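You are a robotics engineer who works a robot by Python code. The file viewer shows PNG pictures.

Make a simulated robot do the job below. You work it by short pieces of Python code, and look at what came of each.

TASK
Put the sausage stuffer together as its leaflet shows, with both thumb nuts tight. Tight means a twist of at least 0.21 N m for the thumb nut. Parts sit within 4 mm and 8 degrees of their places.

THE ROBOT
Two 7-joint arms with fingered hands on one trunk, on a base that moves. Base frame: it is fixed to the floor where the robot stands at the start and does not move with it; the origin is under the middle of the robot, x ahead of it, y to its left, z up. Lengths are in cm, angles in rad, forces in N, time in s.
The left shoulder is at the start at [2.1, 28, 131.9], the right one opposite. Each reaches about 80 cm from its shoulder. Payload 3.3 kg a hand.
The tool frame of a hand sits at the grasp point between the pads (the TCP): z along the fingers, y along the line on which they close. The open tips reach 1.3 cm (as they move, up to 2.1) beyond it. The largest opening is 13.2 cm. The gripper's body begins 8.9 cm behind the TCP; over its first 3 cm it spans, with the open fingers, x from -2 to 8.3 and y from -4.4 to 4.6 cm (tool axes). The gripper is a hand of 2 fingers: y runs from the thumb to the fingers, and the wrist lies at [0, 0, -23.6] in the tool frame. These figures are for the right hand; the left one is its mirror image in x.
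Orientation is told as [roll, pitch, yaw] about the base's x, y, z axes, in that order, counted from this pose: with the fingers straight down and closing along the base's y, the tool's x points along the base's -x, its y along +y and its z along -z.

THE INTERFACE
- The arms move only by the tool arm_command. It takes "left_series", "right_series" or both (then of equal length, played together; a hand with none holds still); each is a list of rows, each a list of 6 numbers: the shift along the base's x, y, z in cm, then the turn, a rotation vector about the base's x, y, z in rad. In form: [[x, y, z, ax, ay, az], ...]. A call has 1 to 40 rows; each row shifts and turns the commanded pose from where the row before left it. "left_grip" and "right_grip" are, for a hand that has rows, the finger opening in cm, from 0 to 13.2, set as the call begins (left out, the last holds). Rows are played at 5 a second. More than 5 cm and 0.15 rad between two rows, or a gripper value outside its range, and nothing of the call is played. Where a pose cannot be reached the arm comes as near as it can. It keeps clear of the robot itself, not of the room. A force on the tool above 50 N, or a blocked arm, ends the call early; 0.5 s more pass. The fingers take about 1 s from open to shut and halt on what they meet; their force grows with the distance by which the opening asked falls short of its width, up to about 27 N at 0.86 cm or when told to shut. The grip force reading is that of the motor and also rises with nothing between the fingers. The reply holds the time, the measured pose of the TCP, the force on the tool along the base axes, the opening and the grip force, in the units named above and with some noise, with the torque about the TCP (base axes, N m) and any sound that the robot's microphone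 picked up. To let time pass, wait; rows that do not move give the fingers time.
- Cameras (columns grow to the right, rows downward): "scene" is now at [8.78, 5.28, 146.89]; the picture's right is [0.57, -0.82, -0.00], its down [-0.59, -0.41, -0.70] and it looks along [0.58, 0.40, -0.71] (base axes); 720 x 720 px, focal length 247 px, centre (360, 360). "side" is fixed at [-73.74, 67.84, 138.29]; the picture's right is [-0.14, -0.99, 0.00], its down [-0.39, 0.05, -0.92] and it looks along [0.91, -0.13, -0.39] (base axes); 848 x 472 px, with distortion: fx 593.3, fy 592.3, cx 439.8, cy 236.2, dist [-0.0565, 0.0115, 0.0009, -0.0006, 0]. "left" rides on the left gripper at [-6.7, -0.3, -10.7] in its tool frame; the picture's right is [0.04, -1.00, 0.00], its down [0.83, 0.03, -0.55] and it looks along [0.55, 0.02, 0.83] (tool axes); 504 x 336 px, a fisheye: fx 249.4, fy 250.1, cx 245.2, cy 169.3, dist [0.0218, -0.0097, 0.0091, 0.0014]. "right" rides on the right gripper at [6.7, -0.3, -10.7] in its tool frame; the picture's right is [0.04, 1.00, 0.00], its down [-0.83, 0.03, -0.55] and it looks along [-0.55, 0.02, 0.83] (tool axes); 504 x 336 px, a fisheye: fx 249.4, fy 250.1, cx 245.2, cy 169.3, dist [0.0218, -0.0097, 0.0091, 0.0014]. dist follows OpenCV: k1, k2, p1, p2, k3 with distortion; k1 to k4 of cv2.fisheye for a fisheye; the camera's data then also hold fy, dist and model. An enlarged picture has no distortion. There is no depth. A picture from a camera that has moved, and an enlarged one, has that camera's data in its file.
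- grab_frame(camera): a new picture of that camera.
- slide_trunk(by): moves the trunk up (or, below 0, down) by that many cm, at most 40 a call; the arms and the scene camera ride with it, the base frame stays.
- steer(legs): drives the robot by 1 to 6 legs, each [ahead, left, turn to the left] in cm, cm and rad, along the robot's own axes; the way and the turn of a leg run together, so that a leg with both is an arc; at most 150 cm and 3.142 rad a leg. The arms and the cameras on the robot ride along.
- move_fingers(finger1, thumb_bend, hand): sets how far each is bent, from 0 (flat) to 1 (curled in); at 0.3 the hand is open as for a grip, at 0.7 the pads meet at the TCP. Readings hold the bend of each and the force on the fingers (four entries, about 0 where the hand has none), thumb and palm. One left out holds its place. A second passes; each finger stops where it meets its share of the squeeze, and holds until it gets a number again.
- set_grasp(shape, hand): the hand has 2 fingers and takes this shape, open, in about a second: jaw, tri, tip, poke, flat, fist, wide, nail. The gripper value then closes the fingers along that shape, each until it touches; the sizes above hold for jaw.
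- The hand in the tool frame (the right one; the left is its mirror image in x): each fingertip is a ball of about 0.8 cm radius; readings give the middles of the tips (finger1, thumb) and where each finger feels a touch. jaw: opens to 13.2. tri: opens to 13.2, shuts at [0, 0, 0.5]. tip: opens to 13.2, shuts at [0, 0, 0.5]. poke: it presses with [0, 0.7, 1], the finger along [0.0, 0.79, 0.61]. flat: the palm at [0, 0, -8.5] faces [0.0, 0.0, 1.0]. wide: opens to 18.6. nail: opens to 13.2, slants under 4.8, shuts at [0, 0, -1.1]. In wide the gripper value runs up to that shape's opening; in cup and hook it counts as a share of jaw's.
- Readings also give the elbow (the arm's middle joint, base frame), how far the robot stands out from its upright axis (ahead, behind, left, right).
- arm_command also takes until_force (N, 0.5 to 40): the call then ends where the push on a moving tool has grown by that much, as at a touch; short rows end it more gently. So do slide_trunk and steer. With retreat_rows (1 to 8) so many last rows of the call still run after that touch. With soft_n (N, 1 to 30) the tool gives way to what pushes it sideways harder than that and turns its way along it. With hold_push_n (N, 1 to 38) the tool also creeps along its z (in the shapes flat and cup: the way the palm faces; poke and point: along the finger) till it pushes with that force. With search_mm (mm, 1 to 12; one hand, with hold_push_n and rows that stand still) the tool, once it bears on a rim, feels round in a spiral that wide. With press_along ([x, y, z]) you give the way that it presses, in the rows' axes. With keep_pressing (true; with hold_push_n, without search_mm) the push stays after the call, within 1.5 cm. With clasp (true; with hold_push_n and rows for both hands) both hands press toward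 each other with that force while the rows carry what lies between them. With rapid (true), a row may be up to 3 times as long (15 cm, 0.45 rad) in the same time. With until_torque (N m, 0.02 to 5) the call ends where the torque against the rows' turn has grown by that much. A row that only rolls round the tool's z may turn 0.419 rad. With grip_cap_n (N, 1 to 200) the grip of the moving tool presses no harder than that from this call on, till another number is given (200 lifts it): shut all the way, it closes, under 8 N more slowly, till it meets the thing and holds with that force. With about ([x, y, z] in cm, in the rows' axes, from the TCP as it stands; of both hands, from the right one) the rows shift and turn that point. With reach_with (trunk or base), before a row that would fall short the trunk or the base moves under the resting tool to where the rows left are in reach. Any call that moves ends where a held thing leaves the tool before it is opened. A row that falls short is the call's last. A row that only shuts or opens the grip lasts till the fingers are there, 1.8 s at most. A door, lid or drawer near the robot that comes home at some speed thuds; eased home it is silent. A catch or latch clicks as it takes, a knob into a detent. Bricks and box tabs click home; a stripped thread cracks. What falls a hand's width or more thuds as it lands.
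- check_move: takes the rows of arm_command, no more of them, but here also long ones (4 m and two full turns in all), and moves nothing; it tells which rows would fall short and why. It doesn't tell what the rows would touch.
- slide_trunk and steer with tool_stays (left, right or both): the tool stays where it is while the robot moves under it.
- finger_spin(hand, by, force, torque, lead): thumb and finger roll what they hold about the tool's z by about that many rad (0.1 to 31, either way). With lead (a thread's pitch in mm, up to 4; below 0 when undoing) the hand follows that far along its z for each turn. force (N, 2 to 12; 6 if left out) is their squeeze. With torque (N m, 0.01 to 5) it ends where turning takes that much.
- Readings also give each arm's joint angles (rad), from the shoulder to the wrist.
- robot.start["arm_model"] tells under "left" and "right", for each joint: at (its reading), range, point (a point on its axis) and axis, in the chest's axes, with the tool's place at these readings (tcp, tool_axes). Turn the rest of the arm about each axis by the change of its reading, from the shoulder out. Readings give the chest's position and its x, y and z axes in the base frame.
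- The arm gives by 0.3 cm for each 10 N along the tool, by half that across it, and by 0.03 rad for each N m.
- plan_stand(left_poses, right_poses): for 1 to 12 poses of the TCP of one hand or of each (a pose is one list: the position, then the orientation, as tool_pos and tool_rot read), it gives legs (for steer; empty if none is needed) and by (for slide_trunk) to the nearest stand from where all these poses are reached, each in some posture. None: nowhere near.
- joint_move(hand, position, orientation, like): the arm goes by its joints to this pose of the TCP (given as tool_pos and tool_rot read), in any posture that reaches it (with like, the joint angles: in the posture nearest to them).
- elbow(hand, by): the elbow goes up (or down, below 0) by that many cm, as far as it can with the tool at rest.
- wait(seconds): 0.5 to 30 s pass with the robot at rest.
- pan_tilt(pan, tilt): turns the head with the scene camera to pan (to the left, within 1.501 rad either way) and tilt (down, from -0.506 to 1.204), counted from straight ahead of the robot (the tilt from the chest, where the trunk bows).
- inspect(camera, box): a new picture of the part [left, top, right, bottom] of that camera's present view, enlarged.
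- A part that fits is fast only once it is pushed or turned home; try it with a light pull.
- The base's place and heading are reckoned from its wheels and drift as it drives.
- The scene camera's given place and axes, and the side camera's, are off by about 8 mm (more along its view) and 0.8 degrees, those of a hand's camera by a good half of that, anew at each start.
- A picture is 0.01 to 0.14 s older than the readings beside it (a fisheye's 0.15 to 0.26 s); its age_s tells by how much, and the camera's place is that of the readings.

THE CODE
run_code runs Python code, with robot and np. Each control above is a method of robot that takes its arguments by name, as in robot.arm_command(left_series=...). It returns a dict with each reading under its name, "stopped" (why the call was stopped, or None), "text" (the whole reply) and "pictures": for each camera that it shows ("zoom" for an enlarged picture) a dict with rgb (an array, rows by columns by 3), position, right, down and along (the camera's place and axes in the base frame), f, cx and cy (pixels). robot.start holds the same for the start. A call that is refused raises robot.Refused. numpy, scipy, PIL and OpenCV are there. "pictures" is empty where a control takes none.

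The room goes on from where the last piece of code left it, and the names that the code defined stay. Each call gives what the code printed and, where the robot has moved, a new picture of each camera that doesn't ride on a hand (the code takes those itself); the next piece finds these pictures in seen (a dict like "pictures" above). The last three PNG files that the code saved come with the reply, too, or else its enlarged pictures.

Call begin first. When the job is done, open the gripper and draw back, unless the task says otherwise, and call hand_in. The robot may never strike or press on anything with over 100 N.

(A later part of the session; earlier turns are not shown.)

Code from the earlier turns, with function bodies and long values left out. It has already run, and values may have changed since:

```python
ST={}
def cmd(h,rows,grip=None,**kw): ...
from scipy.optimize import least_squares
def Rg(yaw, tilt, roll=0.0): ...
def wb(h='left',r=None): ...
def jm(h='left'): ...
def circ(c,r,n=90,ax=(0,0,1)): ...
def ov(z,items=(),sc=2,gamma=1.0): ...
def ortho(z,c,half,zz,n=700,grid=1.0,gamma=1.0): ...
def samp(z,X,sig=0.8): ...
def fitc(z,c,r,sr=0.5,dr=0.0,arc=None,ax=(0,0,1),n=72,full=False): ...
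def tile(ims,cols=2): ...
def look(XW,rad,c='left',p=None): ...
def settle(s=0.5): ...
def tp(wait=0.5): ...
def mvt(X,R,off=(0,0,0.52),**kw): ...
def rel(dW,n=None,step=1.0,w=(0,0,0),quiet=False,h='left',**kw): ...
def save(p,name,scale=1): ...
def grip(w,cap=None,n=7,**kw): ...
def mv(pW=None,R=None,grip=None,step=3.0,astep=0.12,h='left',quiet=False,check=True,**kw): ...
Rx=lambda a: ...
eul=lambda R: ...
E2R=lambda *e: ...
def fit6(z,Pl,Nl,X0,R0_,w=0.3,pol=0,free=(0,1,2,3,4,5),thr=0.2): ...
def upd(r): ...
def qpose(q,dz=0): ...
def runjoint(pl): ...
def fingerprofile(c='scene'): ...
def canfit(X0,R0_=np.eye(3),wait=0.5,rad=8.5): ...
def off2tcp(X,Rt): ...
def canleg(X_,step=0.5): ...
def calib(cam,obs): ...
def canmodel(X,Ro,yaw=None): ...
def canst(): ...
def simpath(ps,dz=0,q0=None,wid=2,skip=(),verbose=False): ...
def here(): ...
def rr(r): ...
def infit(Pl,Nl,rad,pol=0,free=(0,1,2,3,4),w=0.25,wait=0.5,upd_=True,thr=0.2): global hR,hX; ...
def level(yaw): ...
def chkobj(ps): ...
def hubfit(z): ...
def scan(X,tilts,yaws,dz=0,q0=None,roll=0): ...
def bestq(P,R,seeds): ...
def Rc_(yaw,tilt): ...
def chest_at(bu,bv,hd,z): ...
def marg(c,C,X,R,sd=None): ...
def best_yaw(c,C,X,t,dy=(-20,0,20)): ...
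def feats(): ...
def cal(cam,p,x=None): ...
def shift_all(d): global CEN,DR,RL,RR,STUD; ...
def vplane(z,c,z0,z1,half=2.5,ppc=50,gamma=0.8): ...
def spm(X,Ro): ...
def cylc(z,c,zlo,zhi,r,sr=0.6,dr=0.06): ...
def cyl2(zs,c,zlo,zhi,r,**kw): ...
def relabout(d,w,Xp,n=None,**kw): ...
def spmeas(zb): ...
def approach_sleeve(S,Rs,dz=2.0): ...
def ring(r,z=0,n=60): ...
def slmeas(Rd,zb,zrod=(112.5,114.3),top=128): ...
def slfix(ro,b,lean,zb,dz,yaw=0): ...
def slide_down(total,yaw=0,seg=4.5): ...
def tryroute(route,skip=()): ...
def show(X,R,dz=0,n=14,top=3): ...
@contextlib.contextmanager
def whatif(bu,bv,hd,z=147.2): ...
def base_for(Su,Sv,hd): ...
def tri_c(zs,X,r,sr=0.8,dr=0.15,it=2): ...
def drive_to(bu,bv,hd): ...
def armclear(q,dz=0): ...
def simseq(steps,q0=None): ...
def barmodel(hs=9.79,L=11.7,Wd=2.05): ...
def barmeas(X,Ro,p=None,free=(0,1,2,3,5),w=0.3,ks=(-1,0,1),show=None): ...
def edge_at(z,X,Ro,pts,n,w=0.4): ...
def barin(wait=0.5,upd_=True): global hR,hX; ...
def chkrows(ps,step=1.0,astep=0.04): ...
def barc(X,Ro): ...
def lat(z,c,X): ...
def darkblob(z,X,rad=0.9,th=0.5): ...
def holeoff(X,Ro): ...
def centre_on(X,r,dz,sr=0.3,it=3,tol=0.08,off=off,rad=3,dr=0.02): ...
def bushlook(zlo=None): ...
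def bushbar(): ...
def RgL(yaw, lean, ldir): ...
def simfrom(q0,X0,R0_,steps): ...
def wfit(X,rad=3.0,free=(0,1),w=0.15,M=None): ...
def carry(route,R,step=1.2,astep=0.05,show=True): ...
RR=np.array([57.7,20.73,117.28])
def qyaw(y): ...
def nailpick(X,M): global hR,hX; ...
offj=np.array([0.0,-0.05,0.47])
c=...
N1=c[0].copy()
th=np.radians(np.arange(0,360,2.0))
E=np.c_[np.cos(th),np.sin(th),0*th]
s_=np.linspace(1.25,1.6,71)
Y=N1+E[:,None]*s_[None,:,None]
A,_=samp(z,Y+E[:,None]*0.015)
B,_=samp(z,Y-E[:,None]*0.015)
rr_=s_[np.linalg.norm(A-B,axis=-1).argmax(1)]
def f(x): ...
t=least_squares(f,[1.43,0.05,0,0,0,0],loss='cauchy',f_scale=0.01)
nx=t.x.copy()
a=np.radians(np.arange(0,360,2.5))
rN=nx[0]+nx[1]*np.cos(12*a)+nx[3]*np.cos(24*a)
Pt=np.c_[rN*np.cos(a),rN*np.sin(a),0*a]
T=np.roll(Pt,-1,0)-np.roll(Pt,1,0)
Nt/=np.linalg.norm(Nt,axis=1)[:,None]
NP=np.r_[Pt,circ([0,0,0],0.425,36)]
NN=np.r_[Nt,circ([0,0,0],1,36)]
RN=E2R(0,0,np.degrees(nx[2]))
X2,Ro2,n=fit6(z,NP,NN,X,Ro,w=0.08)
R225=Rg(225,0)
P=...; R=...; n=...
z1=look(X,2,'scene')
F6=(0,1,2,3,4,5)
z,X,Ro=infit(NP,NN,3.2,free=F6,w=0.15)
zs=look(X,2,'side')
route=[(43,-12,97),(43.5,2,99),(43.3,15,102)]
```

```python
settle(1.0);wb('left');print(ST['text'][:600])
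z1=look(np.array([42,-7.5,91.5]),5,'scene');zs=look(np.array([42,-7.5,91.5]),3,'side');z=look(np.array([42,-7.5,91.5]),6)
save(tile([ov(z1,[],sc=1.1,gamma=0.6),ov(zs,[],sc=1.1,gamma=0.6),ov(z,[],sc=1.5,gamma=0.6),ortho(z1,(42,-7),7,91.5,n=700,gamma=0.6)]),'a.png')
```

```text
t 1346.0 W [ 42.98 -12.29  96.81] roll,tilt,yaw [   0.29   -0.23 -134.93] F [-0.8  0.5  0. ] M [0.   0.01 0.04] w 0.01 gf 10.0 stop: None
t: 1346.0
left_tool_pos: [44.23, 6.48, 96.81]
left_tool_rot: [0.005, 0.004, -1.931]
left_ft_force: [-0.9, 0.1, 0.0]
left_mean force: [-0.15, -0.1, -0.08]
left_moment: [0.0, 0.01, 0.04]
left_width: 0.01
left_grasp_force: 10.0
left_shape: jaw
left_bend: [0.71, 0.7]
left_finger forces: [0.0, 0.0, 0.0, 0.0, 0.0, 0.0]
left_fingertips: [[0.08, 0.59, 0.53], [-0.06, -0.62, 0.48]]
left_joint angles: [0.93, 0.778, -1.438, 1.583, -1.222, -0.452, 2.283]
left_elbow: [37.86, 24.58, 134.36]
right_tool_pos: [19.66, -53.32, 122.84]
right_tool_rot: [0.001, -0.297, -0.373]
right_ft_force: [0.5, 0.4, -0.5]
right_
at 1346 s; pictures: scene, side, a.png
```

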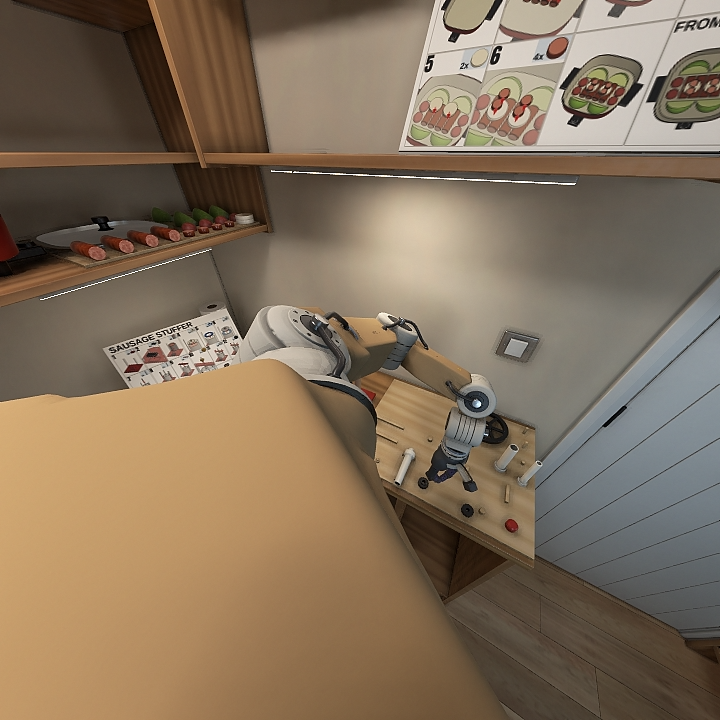

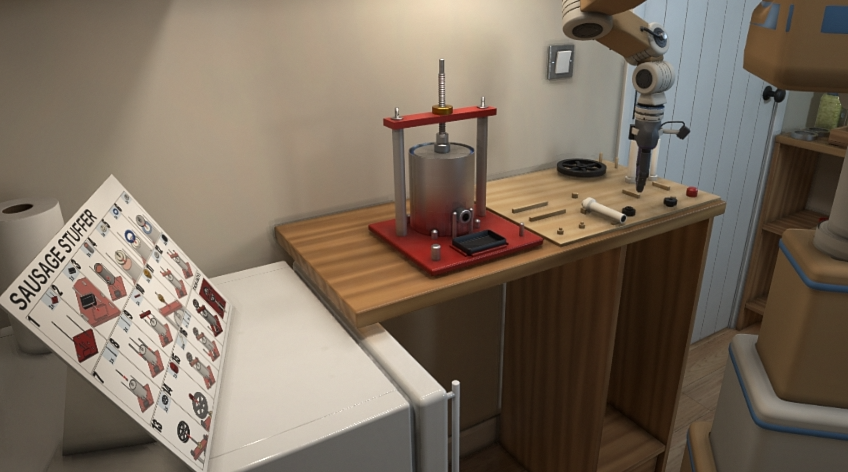

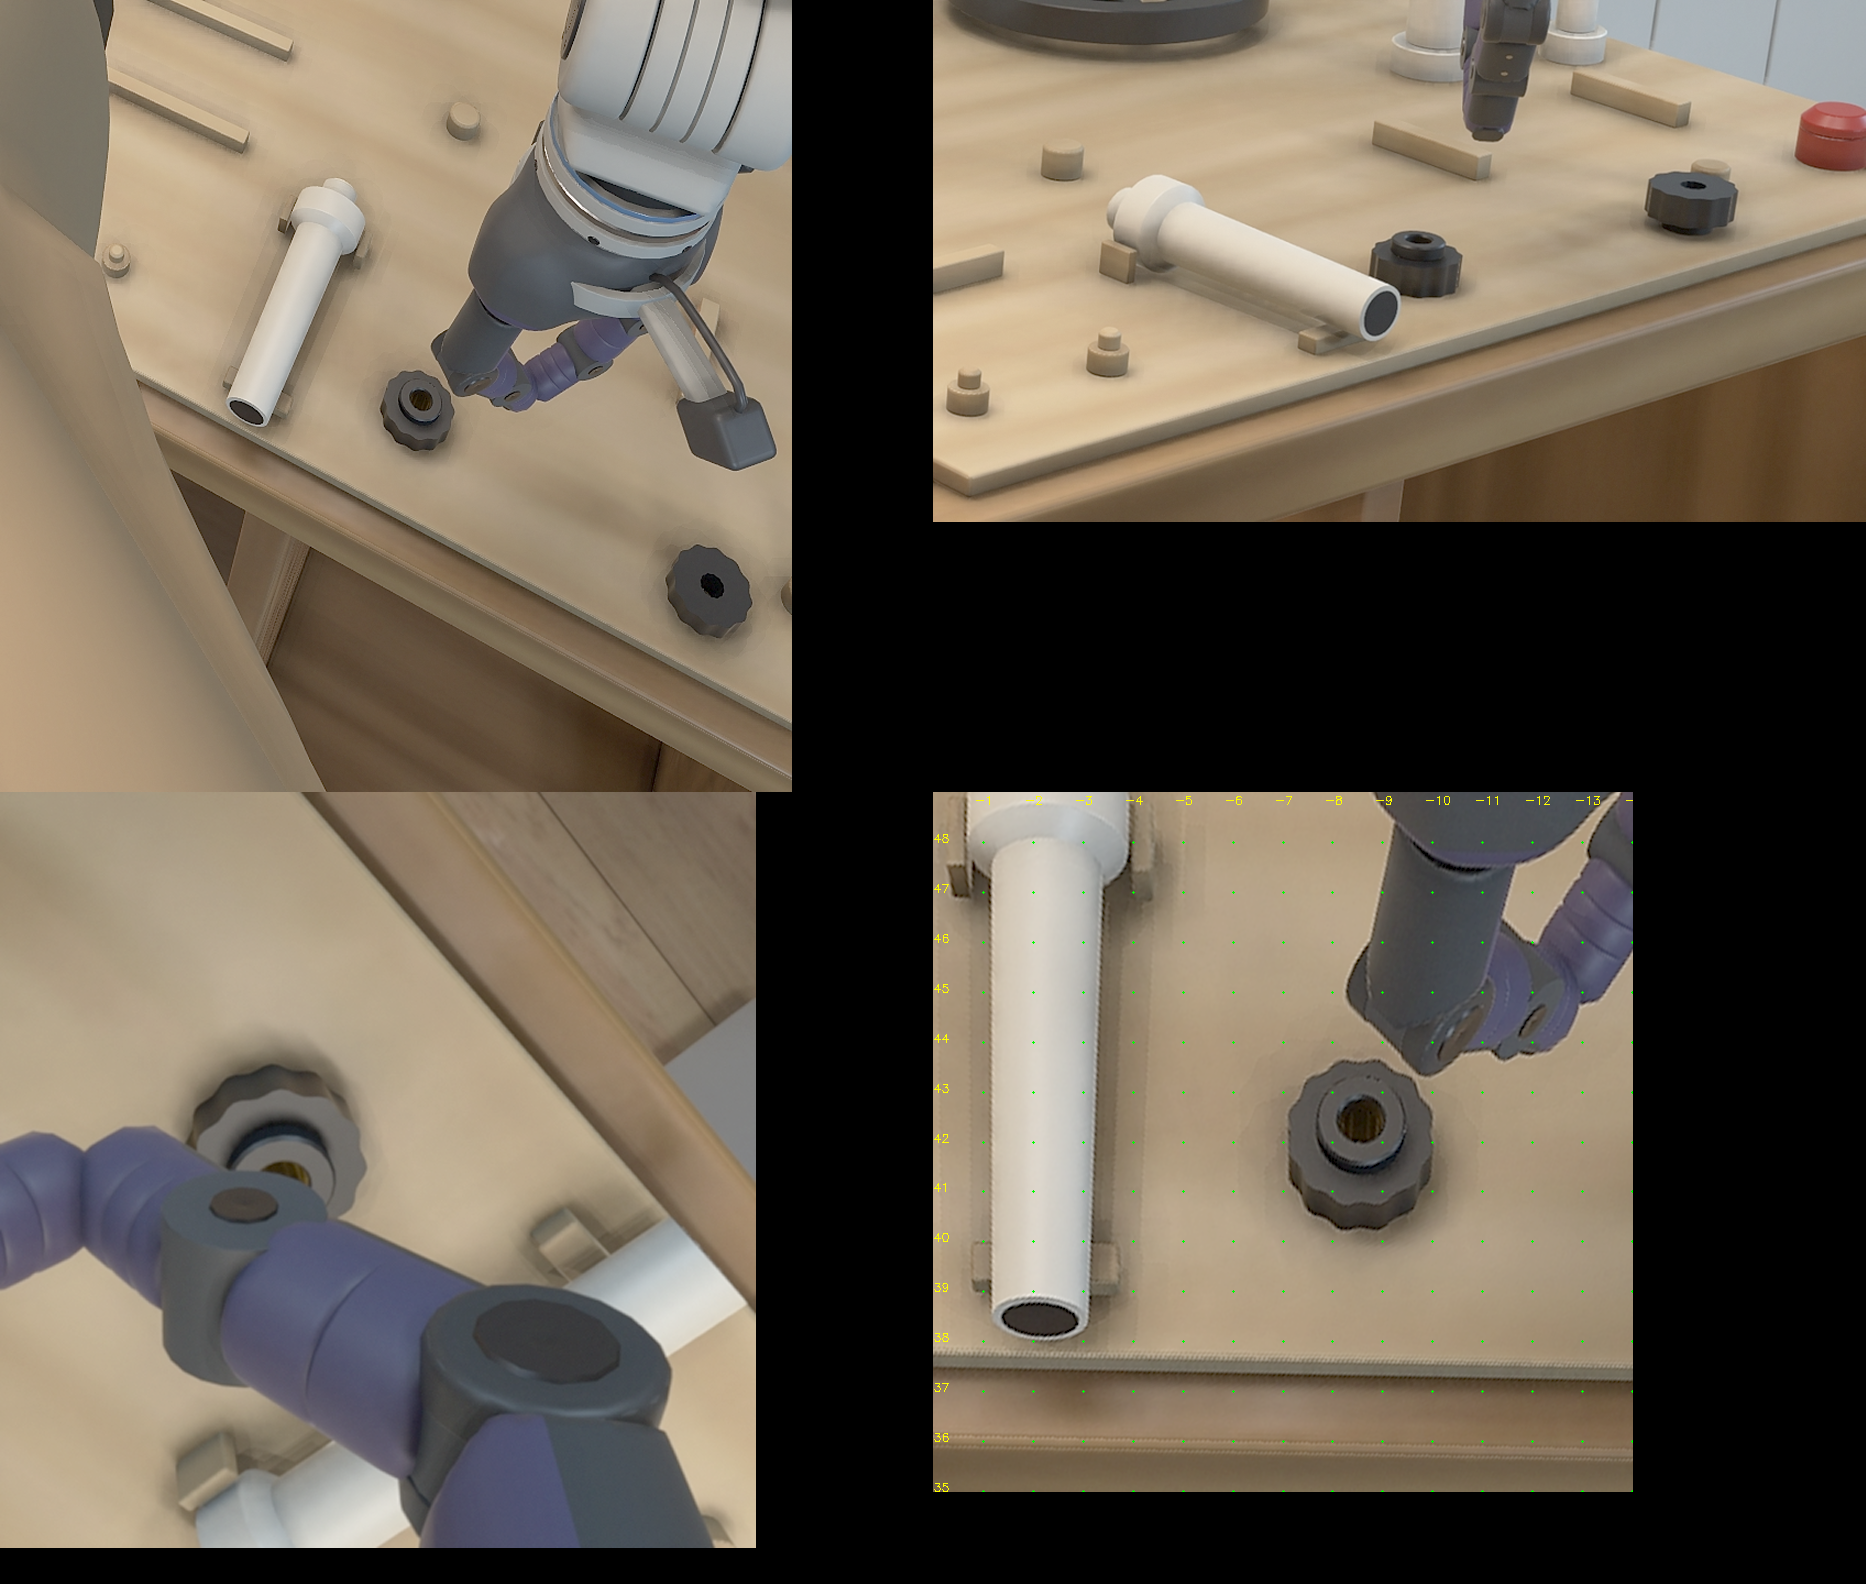

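```python
for y in (180,195,165):
    print(y)
    simseq([((41.8,-8,96),Rg(265,45),0),((41.8,-8.3,92),Rg(265,45),0),((44,-9,95),Rg(250,30),0),((50,-11,95),Rg(y+20,0),0),((52,-11.5,92.5),Rg(y,-45),0),((52,-11.5,92.5),Rg(y,0),0),((52,-11.5,92.5),Rg(y,45),0),((52,-11.5,94),Rg(y,0),0),((52,-11.5,92),Rg(y,-45),0)])
```

```text
180
(41.8, -8, 96) 0 [ 0.34  1.22 -1.47  1.62  0.11  0.18  2.37] m 0.48 (7.6, 'counter') elbow [ 40.56  22.32 135.82]
(41.8, -8.3, 92) 0 [ 0.31  1.09 -1.48  1.42  0.14  0.25  2.36] m 0.63 (3.6, 'counter') elbow [ 39.72  20.5  132.53]
(44, -9, 95) 0 [ 0.69  1.14 -1.54  1.53 -0.43  0.11  2.25] m 0.66 (4.6, 'counter') elbow [ 43.26  17.84 136.31]
(50, -11, 95) 0 [ 1.18  0.74 -1.9   1.28 -0.92 -0.11  1.7 ] m 0.54 (9.6, 'counter') elbow [ 45.89   4.25 137.87]
(52, -11.5, 92.5) 0 [ 0.93  0.52 -2.01  1.36 -0.77 -1.18  1.65] m 0.56 (4.1, 'counter') elbow [ 41.51   0.76 130.73]
(52, -11.5, 92.5) 0 [ 1.12  0.65 -1.89  1.03 -0.88 -0.03  1.24] m 0.59 (5.4, 'counter') elbow [ 44.8    2.16 135.88]
(52, -11.5, 92.5) 0 [ 0.92  0.39 -2.52  0.09  0.05  1.61  1.9 ] X (7.3, 'counter') elbow [ 39.53  -0.95 128.97]
(52, -11.5, 94) 0 [ 1.18  0.68 -1.94  1.12 -0.89 -0.02  1.29] X (8.6, 'counter') elbow [ 45.45   2.58 137.28]
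(52, -11.5, 92) 0 [ 0.91  0.52 -1.99  1.35 -0.7  -1.18  1.58] m 0.58 (3.6, 'counter') elbow [ 41.31   1.2  130.31]
195
(41.8, -8, 96) 0 [ 0.34  1.22 -1.47  1.62  0.11  0.18  2.37] m 0.48 (7.6, 'counter') elbow [ 40.56  22.32 135.82]
(41.8, -8.3, 92) 0 [ 0.31  1.09 -1.48  1.42  0.14  0.25  2.36] m 0.63 (3.6, 'counter') elbow [ 39.72  20.5  132.53]
(44, -9, 95) 0 [ 0.69  1.14 -1.54  1.53 -0.43  0.11  2.25] m 0.66 (4.6, 'counter') elbow [ 43.26  17.84 136.31]
(50, -11, 95) 0 [ 1.16  0.75 -1.87  1.28 -0.94 -0.12  1.95] m 0.53 (9.6, 'counter') elbow [ 45.83   4.42 137.63]
(52, -11.5, 92.5) 0 [ 0.94  0.32 -1.96  1.08 -1.14 -1.01  2.07] m 0.33 (4.1, 'counter') elbow [ 38.72  -4.43 129.94]
(52, -11.5, 92.5) 0 [ 1.14  0.65 -1.94  1.04 -0.86 -0.    1.53] m 0.39 (5.4, 'counter') elbow [ 44.89   1.94 136.2 ]
(52, -11.5, 92.5) 0 [ 1.06  0.56 -2.57  0.51 -0.05  1.34  1.94] X (7.4, 'counter') elbow [ 43.31   1.8  133.1 ]
(52, -11.5, 94) 0 [ 1.17  0.68 -1.93  1.11 -0.89 -0.02  1.55] X (8.1, 'counter') elbow [ 45.44   2.6  137.25]
(52, -11.5, 92) 0 [ 0.92  0.32 -1.93  1.06 -1.1  -1.03  2.01] m 0.36 (3.6, 'counter') elbow [ 38.53  -4.03 129.47]
165
(41.8, -8, 96) 0 [ 0.34  1.22 -1.47  1.62  0.11  0.18  2.37] m 0.48 (7.6, 'counter') elbow [ 40.56  22.32 135.82]
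(41.8, -8.3, 92) 0 [ 0.31  1.09 -1.48  1.42  0.14  0.25  2.36] m 0.63 (3.6, 'counter') elbow [ 39.72  20.5  132.53]
(44, -9, 95) 0 [ 0.69  1.14 -1.54  1.53 -0.43  0.11  2.25] m 0.66 (4.6, 'counter') elbow [ 43.26  17.84 136.31]
(50, -11, 95) 0 [ 1.2   0.74 -1.93  1.28 -0.91 -0.1   1.45] m 0.56 (9.5, 'counter') elbow [ 45.96   4.07 138.12]
(52, -11.5, 92.5) 0 [ 0.87  0.72 -2.12  1.52  0.11 -1.15  0.76] m 0.44 (4.1, 'counter') elbow [ 42.72   6.87 131.22]
(52, -11.5, 92.5) 0 [ 1.01  0.67 -1.62  0.99 -0.99 -0.14  0.83] m 0.47 (5.4, 'counter') elbow [ 44.19   3.11 134.27]
(52, -11.5, 92.5) 0 [ 1.15  0.43 -2.57  0.5   0.04  1.44  1.75] X (8.0, 'counter') elbow [ 42.63  -2.63 134.33]
(52, -11.5, 94) 0 [ 1.18  0.68 -1.95  1.12 -0.88 -0.02  1.03] X (9.0, 'counter') elbow [ 45.46   2.54 137.34]
(52, -11.5, 92) 0 [ 0.83  0.72 -2.08  1.49  0.16 -1.14  0.7 ] m 0.49 (3.6, 'counter') elbow [ 42.25   7.31 130.54]
at 1346 s; pictures: none, as the robot has not moved
```

```python
R90=Rg(90,0)
simseq([((42,-9,97),Rg(160,0),0),((41.8,-8.5,92.2),R90,0),((53,-12,92.4),Rg(0,0),0),((53,-12,95),Rg(0,30),0),((53,-12,92),Rg(0,60),0),((53,-12,93),Rg(0,15),0),((53,-12,92.6),Rg(0,-30),0),((53,-12,92.6),Rg(0,10),0),((53,-12,92.6),Rg(0,45),0),((53,-12,93.5),Rg(30,0),0),((53,-12,92.2),Rg(85,-45),0)])
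rt=[((42,-9,97),Rg(160,0)),((41.8,-8.5,95),R90)]
if chkrows(rt,step=1.5,astep=0.12):
    mv(np.array([42.5,-11,97.0]),Rg(215,0),grip=4.4,grip_cap_n=200)
    carry(rt,None,step=1.5,astep=0.12)
    Xg=np.array([41.7,-8.45,91.8]);P,R=tp(0.5);z=look(Xg,3.4);c=fitc(z,Xg+[0,0,0.5],0.87,sr=0.6,dr=0.05);print(c)
    best=None
    for ph in range(0,30,5):
        X,Ro,n=fit6(z,NP[:144],NN[:144],c[0]-[0,0,0.5],E2R(0,0,ph),w=0.15,free=(0,1,2,5))
        if best is None or n>best[2]: best=(X,Ro,n)
    X,Ro,n=best;print(X,eul(Ro),n)
    save(ov(z,[NP[:144]@Ro.T+X,circ(X+[0,0,0.5],0.87,48),circ(X+[0,0,0.5],0.5,48)],sc=2,gamma=0.5),'a.png')
```

```text
(42, -9, 97) 0 [ 1.24  0.83 -2.    1.74 -0.93 -0.32  1.3 ] m 0.39 (12.8, 'counter') elbow [ 46.56   6.52 139.51]
(41.8, -8.5, 92.2) 0 [ 1.09  0.78 -1.97  1.57 -0.82 -0.33 -0.03] m 0.55 (8.2, 'counter') elbow [ 45.4    6.08 136.23]
(53, -12, 92.4) 0 [ 1.15  0.6  -1.98  0.96 -0.84  0.06 -1.89] m 0.58 (8.2, 'counter') elbow [ 44.61   0.77 136.13]
(53, -12, 95) 0 [ 1.1   0.66 -1.97  1.48 -0.86 -0.83 -1.55] m 0.60 (8.8, 'counter') elbow [ 44.75   2.73 135.55]
(53, -12, 92) 0 [ 0.81  0.37 -2.07  1.12 -0.55 -1.39 -1.59] m 0.49 (0.5, 'counter') elbow [ 37.68  -1.08 127.11]
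(53, -12, 93) 0 [ 1.03  0.71 -1.75  1.28 -0.87 -0.49 -1.83] m 0.56 (2.3, 'counter') elbow [ 44.62   4.34 134.79]
(53, -12, 92.6) 0 [ 1.13  0.44 -2.57  0.46 -0.05  1.21 -1.3 ] X (8.2, 'counter') elbow [ 42.6   -2.14 133.93]
(53, -12, 92.6) 0 [ 1.1   0.68 -1.88  1.19 -0.83 -0.29 -1.82] X (8.1, 'counter') elbow [ 44.91   3.01 135.81]
(53, -12, 92.6) 0 [ 0.93  0.53 -1.98  1.34 -0.71 -1.16 -1.58] m 0.59 (4.2, 'counter') elbow [ 41.66   1.12 130.8 ]
(53, -12, 93.5) 0 [ 1.09  0.65 -1.74  0.97 -0.97 -0.06 -1.48] m 0.49 (5.6, 'counter') elbow [ 44.64   2.15 135.53]
(53, -12, 92.2) 0 [ 0.48  0.88 -1.18  0.87 -0.35  0.54 -0.97] m 0.58 (3.8, 'counter') elbow [ 40.7   13.96 129.82]
21 rows: every row is in reach
t 1347.3 W [ 42.46 -11.    96.97] roll,tilt,yaw [   0.23   -0.17 -145.02] F [ 0.2 -0.6 -0.3] M [ 0.01 -0.02  0.01] w 4.33 gf 0.1 stop: None
t 1349.3 W [41.9  -9.15 96.98] roll,tilt,yaw [ -0.06   0.34 159.81] F [-0.5 -0.6 -0.4] M [ 0.01 -0.02  0.01] w 4.33 gf 0.0 stop: None
q [ 0.99  0.87 -1.61  1.72 -1.13 -0.42  1.21] margin [1.97 1.27 0.96 0.79 0.33 1.59 1.79] elbow [ 45.33   9.08 136.16] chest z 147.42
t 1352.1 W [41.85 -8.35 95.02] roll,tilt,yaw [ 0.17 -0.23 90.24] F [-0.4 -0.7 -0.2] M [-0.02 -0.01 -0.03] w 4.33 gf 0.0 stop: None
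q [ 1.06  0.86 -1.8   1.69 -0.97 -0.39 -0.02] margin [1.9  1.26 0.76 0.82 0.5  1.62 2.98] elbow [ 45.64   8.33 136.65] chest z 147.42
(array([42.26, -8.72, 92.3 ]), 0.895, 65)
[42.26 -8.72 91.85] [ 0.    0.   15.78] 144
at 1353 s; pictures: scene, side, a.png
```

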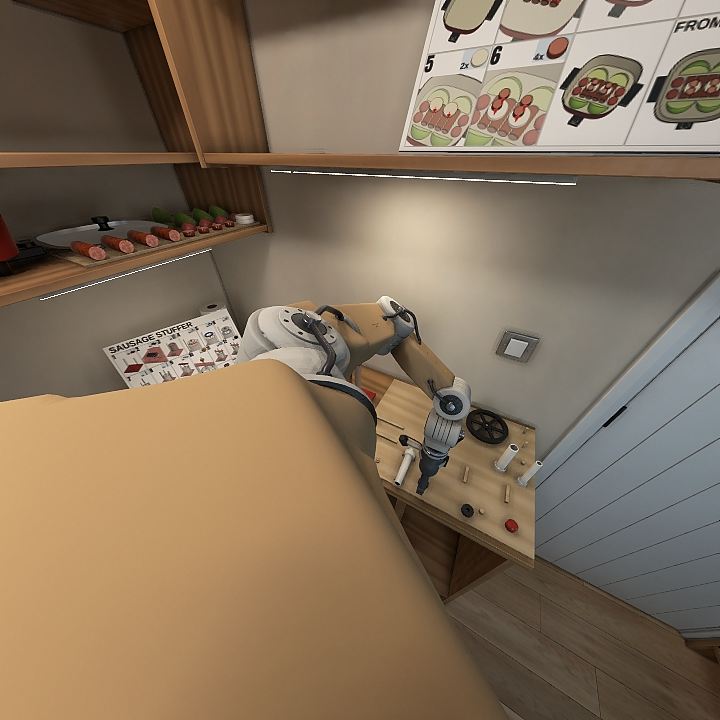

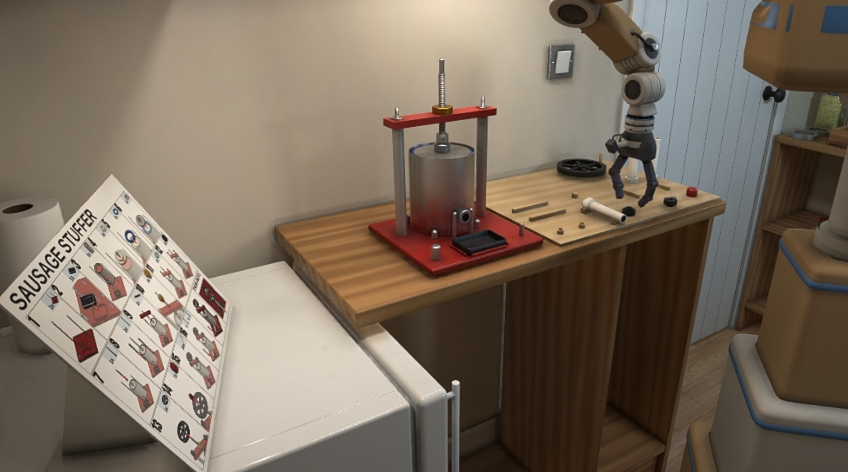

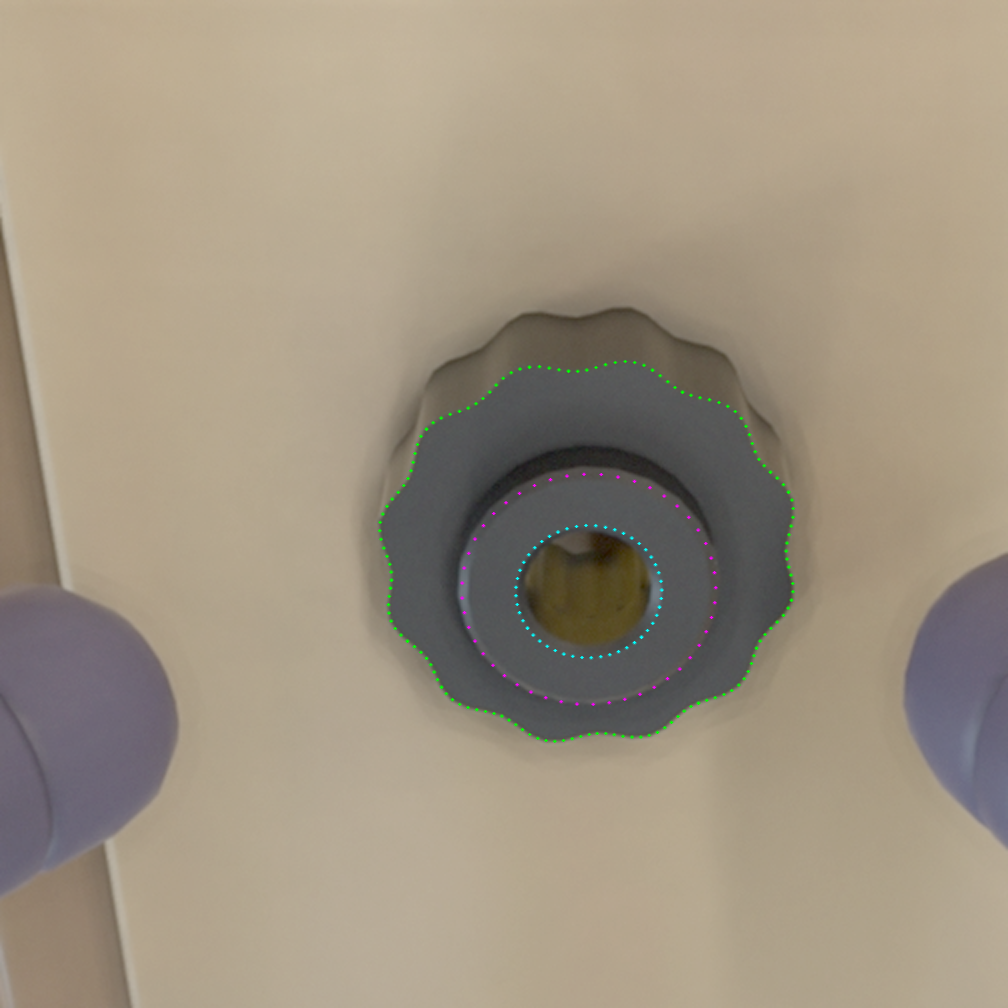

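```python
NX,NR=X.copy(),Ro.copy()
for (u,v,dz) in [(48.5,-11.3,0),(50,-11.5,-8)]:
    print(u,v,dz)
    simseq([((u,v,92.4),Rg(0,0),dz),((u,v,92),Rg(0,60),dz),((u,v,93),Rg(0,15),dz),((u,v,92.6),Rg(0,-30),dz),((u,v,92.6),Rg(0,10),dz),((u,v,92.6),Rg(0,45),dz),((u+1,v,93.5),Rg(30,0),dz),((53,-12,92.2),Rg(85,-45),dz)])
```

```text
48.5 -11.3 0
(48.5, -11.3, 92.4) 0 [ 1.15  0.69 -1.98  1.24 -0.83 -0.11 -1.75] m 0.56 (8.4, 'counter') elbow [ 45.26   2.99 136.63]
(48.5, -11.3, 92) 0 [ 0.74  0.31 -2.    1.15 -0.85 -1.5  -1.33] m 0.51 (0.7, 'counter') elbow [ 35.82  -1.59 125.71]
(48.5, -11.3, 93) 0 [ 1.04  0.72 -1.84  1.47 -0.88 -0.59 -1.65] m 0.58 (2.3, 'counter') elbow [ 44.76   4.62 135.04]
(48.5, -11.3, 92.6) 0 [ 0.88  0.25 -2.57  0.03 -0.19  1.44 -1.41] X (6.2, 'counter') elbow [ 36.89  -3.57 127.55]
(48.5, -11.3, 92.6) 0 [ 1.11  0.71 -1.94  1.41 -0.84 -0.41 -1.66] m 0.09 (7.4, 'counter') elbow [ 45.15   3.81 136.1 ]
(48.5, -11.3, 92.6) 0 [ 0.85  0.5  -1.9   1.42 -0.9  -1.3  -1.41] m 0.55 (4.2, 'counter') elbow [ 40.39   1.17 129.17]
(49.5, -11.3, 93.5) 0 [ 1.06  0.73 -1.72  1.21 -0.97 -0.18 -1.36] m 0.45 (5.6, 'counter') elbow [ 44.99   4.44 135.57]
(53, -12, 92.2) 0 [ 0.5   0.89 -1.24  0.87 -0.3   0.55 -0.93] m 0.60 (3.8, 'counter') elbow [ 40.87  13.97 130.03]
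50 -11.5 -8
(50, -11.5, 92.4) -8 [ 1.39  0.79 -2.03  1.47 -0.97 -0.07 -1.65] m 0.49 (8.4, 'counter') elbow [ 47.13   4.71 134.38]
(50, -11.5, 92) -8 [ 1.12 -0.04 -2.57  1.41 -1.47 -0.85 -0.11] X (0.2, 'counter') elbow [ 33.89 -12.69 124.64]
(50, -11.5, 93) -8 [ 1.38  0.78 -2.04  1.71 -1.02 -0.47 -1.43] X (2.1, 'counter') elbow [ 47.05   4.43 134.06]
(50, -11.5, 92.6) -8 [ 1.26  0.38 -2.57  0.44 -0.78  1.24 -1.88] X (6.6, 'counter') elbow [ 42.96  -4.65 128.85]
(50, -11.5, 92.6) -8 [ 1.38  0.8  -2.03  1.64 -0.99 -0.34 -1.51] m 0.35 (7.4, 'counter') elbow [ 47.1    4.85 134.17]
(50, -11.5, 92.6) -8 [ 1.32  0.24 -2.48  1.71 -1.35 -0.89 -0.48] m 0.08 (4.2, 'counter') elbow [ 41.11  -8.85 130.33]
(51, -11.5, 93.5) -8 [ 1.42  0.8  -2.03  1.46 -0.99 -0.04 -1.14] m 0.16 (5.6, 'counter') elbow [ 47.26   4.81 135.11]
(53, -12, 92.2) -8 [ 0.82  1.18 -1.7   1.34 -0.08  0.4  -0.61] m 0.57 (3.8, 'counter') elbow [ 43.87  17.96 129.89]
at 1353 s; pictures: none, as the robot has not moved
```

```python
for y,u,v in [(0,50,-12),(-12,51,-12.5),(0,53,-12)]:
    print(y,u,v)
    simseq([((u,v,92.4),Rg(y,0),0),((u,v,93),Rg(y,35),0),((u,v,92.2),Rg(y,74),0),((u,v,92.6),Rg(y,30),0),((u,v,92.6),Rg(y,-8),0)])
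    chkrows([((u,v,94),Rg(y,0)),((u,v,92.2),Rg(y,74)),((u,v,92.6),Rg(y,-8))],step=2,astep=0.14)
print(robot.start['arm_model']['left'].keys() if isinstance(robot.start['arm_model']['left'],dict) else '')
```

```text
0 50 -12
(50, -12, 92.4) 0 [ 1.15  0.65 -1.98  1.14 -0.84 -0.05 -1.79] m 0.56 (8.4, 'counter') elbow [ 45.02   1.95 136.49]
(50, -12, 93) 0 [ 1.    0.57 -1.97  1.47 -0.88 -1.01 -1.45] m 0.59 (6.3, 'counter') elbow [ 42.9    1.3  132.62]
(50, -12, 92.2) 0 [ 0.64  0.11 -2.14  0.73 -0.64 -1.53 -1.41] m 0.42 (-2.1, 'counter') elbow [ 30.3   -3.89 123.21]
(50, -12, 92.6) 0 [ 1.02  0.61 -1.96  1.46 -0.84 -0.89 -1.52] m 0.50 (-0.7, 'counter') elbow [ 43.51   1.99 133.39]
(50, -12, 92.6) 0 [ 1.14  0.58 -1.96  0.91 -0.9   0.2  -1.92] m 0.56 (7.3, 'counter') elbow [ 44.35   0.29 135.83]
33 rows: every row is in reach
-12 51 -12.5
(51, -12.5, 92.4) 0 [ 1.15  0.62 -1.98  1.07 -0.84 -0.01 -2.03] m 0.56 (8.4, 'counter') elbow [ 44.78   1.14 136.35]
(51, -12.5, 93) 0 [ 0.97  0.71 -1.98  1.55 -0.48 -1.01 -1.97] m 0.58 (6.3, 'counter') elbow [ 43.87   5.36 133.2 ]
(51, -12.5, 92.2) 0 [ 0.68  0.26 -2.48  0.96  0.27 -1.54 -2.08] m 0.09 (-2.7, 'counter') elbow [ 34.01  -0.51 124.01]
(51, -12.5, 92.6) 0 [ 0.66  0.79 -1.45  1.53 -0.5  -1.   -2.35] m 0.13 (-0.8, 'counter') elbow [ 41.71  10.02 130.04]
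(51, -12.5, 92.6) 0 [ 1.06  0.49 -1.73  0.63 -1.07  0.14 -2.36] m 0.39 (7.3, 'counter') elbow [ 42.74  -1.91 134.04]
34 rows: every row is in reach
0 53 -12
(53, -12, 92.4) 0 [ 1.15  0.6  -1.98  0.96 -0.84  0.06 -1.89] m 0.56 (8.4, 'counter') elbow [ 44.6    0.77 136.13]
(53, -12, 93) 0 [ 1.02  0.61 -1.97  1.4  -0.77 -0.94 -1.59] m 0.60 (6.3, 'counter') elbow [ 43.46   2.05 133.27]
(53, -12, 92.2) 0 [ 0.67  0.17 -2.18  0.74 -0.41 -1.47 -1.62] m 0.39 (-2.7, 'counter') elbow [ 31.95  -2.99 123.68]
(53, -12, 92.6) 0 [ 0.95  0.67 -1.79  1.39 -0.76 -0.88 -1.76] m 0.45 (-0.8, 'counter') elbow [ 43.48   4.15 132.73]
(53, -12, 92.6) 0 [ 1.12  0.47 -2.01  0.59 -0.92  0.38 -2.05] m 0.53 (7.3, 'counter') elbow [ 42.87  -2.47 134.66]
33 rows: every row is in reach
dict_keys(['at', 'range', 'point', 'axis', 'slides', 'tcp', 'tool_axes'])
at 1353 s; pictures: scene, side
```

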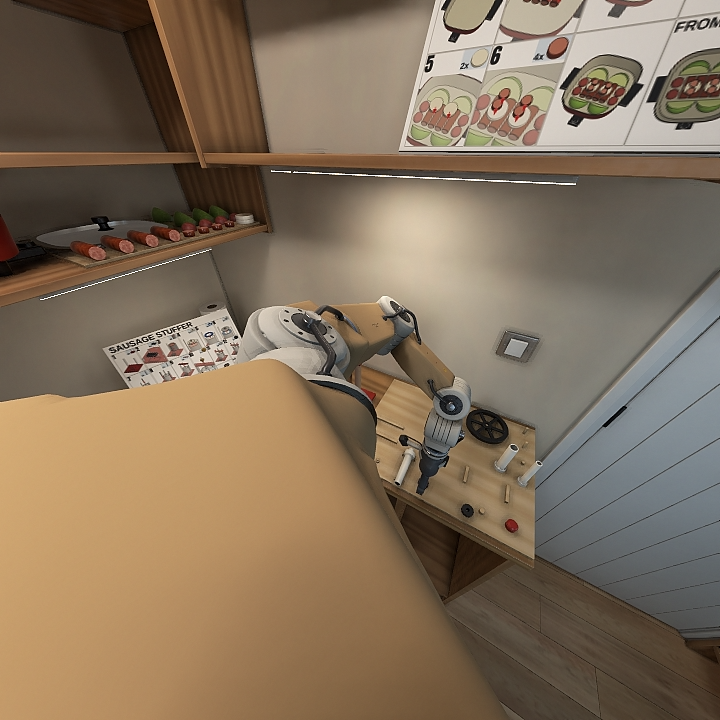

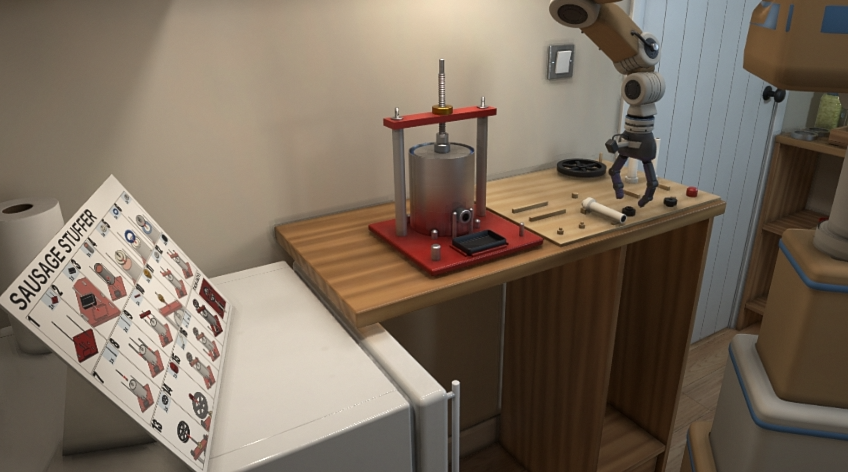

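```python
r=upd(robot.set_grasp(shape='nail',hand='left'));grip(4.0,cap=200,n=8)
NPi,NNi=np.r_[NP[:144],circ([0,0,0.5],0.895,48)],np.r_[NN[:144],circ([0,0,0],1,48)]
def nfit(X,Ro,M,free=(0,1,2,5),w=0.2,rad=3.3):
    P,R=tp(0.5);z=look(X,rad);X2,R2,n=fit6(z,M[0],M[1],X,Ro,w=w,free=free);print('nut',X2,eul(R2),n,'tool',R.T@(X2-P));return z,X2,R2,P,R
tg=np.array([0,-0.04,-1.32])
mvt(NX+[0,0,2.0],R90,off=tg,step=0.8)
z,NX,NR,P,R=nfit(NX,NR,(NPi,NNi))
rel(NX+[0,0,0.5]-(P+R@tg),step=0.4,until_force=2)
z,NX,NR,P,R=nfit(NX,NR,(NPi,NNi));t=R.T@(NX-P)
rel(R@np.array([t[0],t[1]+0.04,0.1]),n=2,until_force=2)
r=rel([0,0,-0.8],step=0.08,until_force=1.8)
z,NX,NR,P,R=nfit(NX,NR,(NPi,NNi))
save(ov(z,[NPi@NR.T+NX],sc=1.5,gamma=0.6),'a.png')
```

```text
t 1357.2 W [41.9  -8.32 94.98] roll,tilt,yaw [ 0.17 -0.23 90.13] F [ 1.  -0.2 -0.2] M [ 0.01 -0.03  0.03] w 4.02 gf 0.0 stop: None
  fingers [0.1, 0.0, 0.1, 0.1, 0.1, 0.0] [[0.0, 2.81, -1.11], [-0.05, -2.91, -1.13]]
t 1358.4 W [42.13 -8.81 92.61] roll,tilt,yaw [-0.11  0.17 90.18] F [-0.3  0.5  0.1] M [-0.02  0.01  0.02] w 4.02 gf 0.1 stop: None
nut [42.26 -8.65 91.87] [ 0.    0.   15.85] 157 tool [-0.16 -0.04  0.78]
t 1360.4 W [42.28 -8.61 91.01] roll,tilt,yaw [-0.11  0.17 90.18] F [1.3 0.6 0.2] M [0.02 0.02 0.01] w 4.02 gf 0.1 stop: None
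nut [42.23 -8.76 91.81] [ 0.    0.   15.63] 158 tool [ 0.01 -0.03 -0.84]
t 1361.6 W [42.19 -8.75 90.88] roll,tilt,yaw [-0.11  0.17 90.18] F [ 0.3 -0.1 -0.3] M [-0.02 -0.04 -0.01] w 4.02 gf 0.0 stop: None
t 1363.7 W [42.17 -8.68 90.55] roll,tilt,yaw [-0.11  0.17 90.18] F [-0.2  0.4  1. ] M [ 0.    0.03 -0.01] w 4.03 gf 0.1 stop: stopped in row 8 (left hand): the force on the tool changed by as much as was asked; the commanded pose now lies on the row's line, as far along as the tool got
nut [42.23 -8.69 91.78] [ 0.    0.   15.74] 154 tool [-0.09 -0.02 -1.25]
at 1364 s; pictures: scene, side, a.png
```

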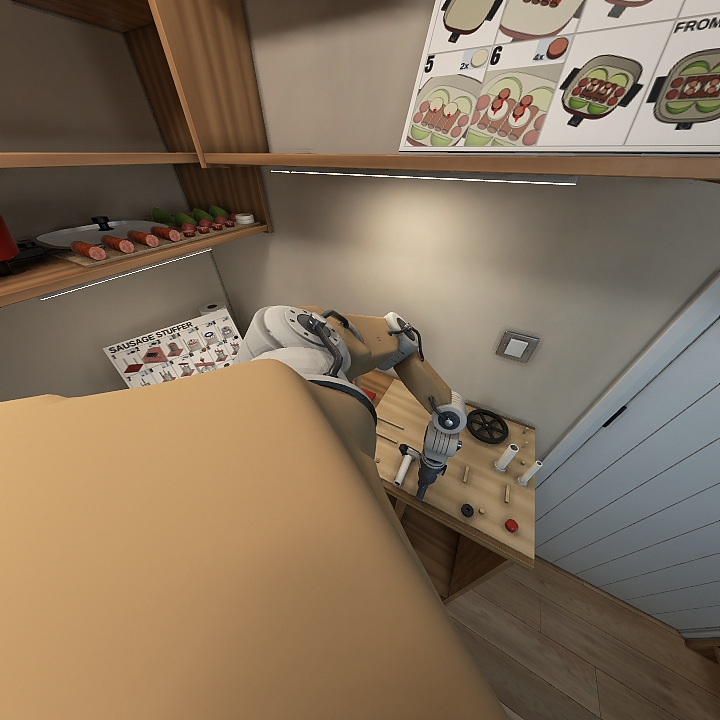

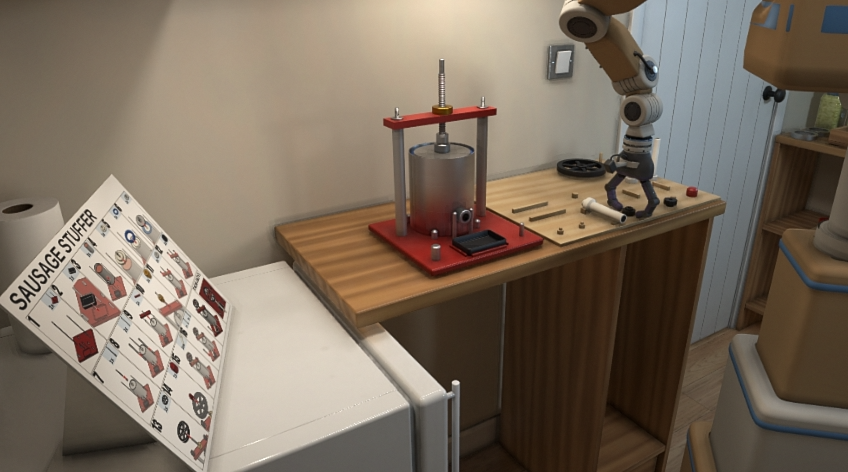

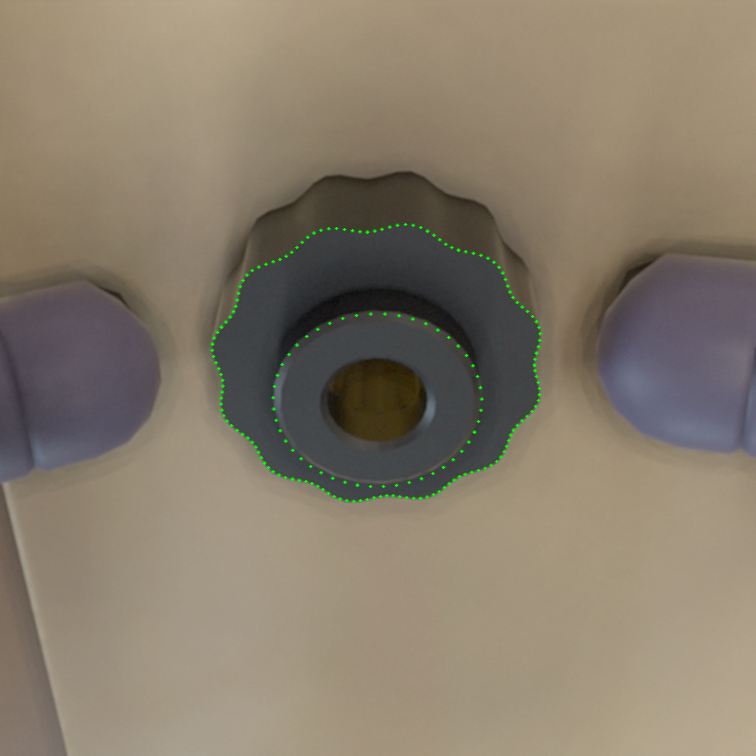

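```python
r=cmd('left',[[0]*6]*4,hold_push_n=2.5);wb('left',r)
r=cmd('left',[[0]*6]*12,0.0,hold_push_n=2.5,grip_cap_n=5);wb('left',r);print(r['left_fingertips'],r.get('left_touch'),r['left_finger forces'])
hX=R.T@(NX-P);hR=R.T@NR
rel([0,0,0.7],n=3);z0,X,Ro=infit(NPi,NNi,3.2,free=F6,w=0.15);print(ST['left_width'])
mv(np.array([49,-11.7,91.4]),R90,step=0.7);z,X,Ro=infit(NPi,NNi,3.2,free=F6,w=0.15)
mv(np.array([50,-12,91.5]),Rg(0,0),step=0.7,astep=0.08);jm();z,X,Ro=infit(NPi,NNi,3.2,free=F6,w=0.15);print(ST['left_width'])
save(tile([ov(z0,[],sc=1.5,gamma=0.6),ov(z,[NPi@Ro.T+X],sc=1.5,gamma=0.6)]),'a.png')
```

```text
t 1365.3 W [42.17 -8.68 90.6 ] roll,tilt,yaw [-0.06  0.17 90.18] F [0.7 1.2 2.5] M [0.03 0.05 0.01] w 3.96 gf 0.1 stop: None
t 1369.5 W [42.21 -8.69 90.51] roll,tilt,yaw [-0.11  0.17 90.18] F [-0.5  2.  -0.1] M [0.   0.01 0.  ] w 2.48 gf 5.0 stop: None
[[0.0, 1.98, -1.1], [0.02, -2.14, -1.23]] [[0.06, 1.37, -0.98], [-0.05, -1.59, -1.15]] [5.0, 0.0, 0.0, 0.0, 4.2, 0.0]
t 1370.4 W [42.2  -8.76 91.03] roll,tilt,yaw [-0.11  0.17 90.18] F [-0.4 -0.1 -0.1] M [-0.02 -0.    0.02] w 2.46 gf 4.9 stop: None
1370.9 obj [42.42 -8.63 92.25] [-1.66  0.17 15.67] 165 / 192 in hand [-0.04 -0.11 -1.19] F [0.2 0.6 0.7] [[0.0, 1.33, -1.11], [-0.06, -1.6, -1.22]]
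2.46
t 1373.5 W [ 48.89 -11.79  91.43] roll,tilt,yaw [-0.29 -0.23 89.5 ] F [-0.2 -0.2 -1.2] M [0.01 0.01 0.01] w 2.46 gf 4.7 stop: None
1374.0 obj [ 49.22 -11.76  92.56] [-2.38  0.11 15.18] 156 / 192 in hand [-0.03 -0.12 -1.18] F [ 0.5 -0.2  0.5] [[0.01, 1.32, -1.03], [0.0, -1.58, -1.25]]
t 1378.3 W [ 50.29 -11.96  91.35] roll,tilt,yaw [0.06 0.06 0.4 ] F [-0.   0.7  0.2] M [0.02 0.   0.04] w 2.44 gf 5.1 stop: None
q [ 1.22  0.59 -2.2   1.14 -0.7   0.03 -1.67] margin [1.75 1.   0.37 1.11 0.76 1.98 1.33] elbow [ 45.02   0.36 137.45] chest z 147.48
1378.8 obj [ 50.11 -12.16  92.58] [ -1.4   1.5 -74.3] 166 / 192 in hand [-0.05 -0.15 -1.23] F [0.2 0.1 0.3] [[-0.06, 1.27, -1.15], [0.01, -1.59, -1.19]]
2.44
at 1379 s; pictures: scene, side, a.png
```

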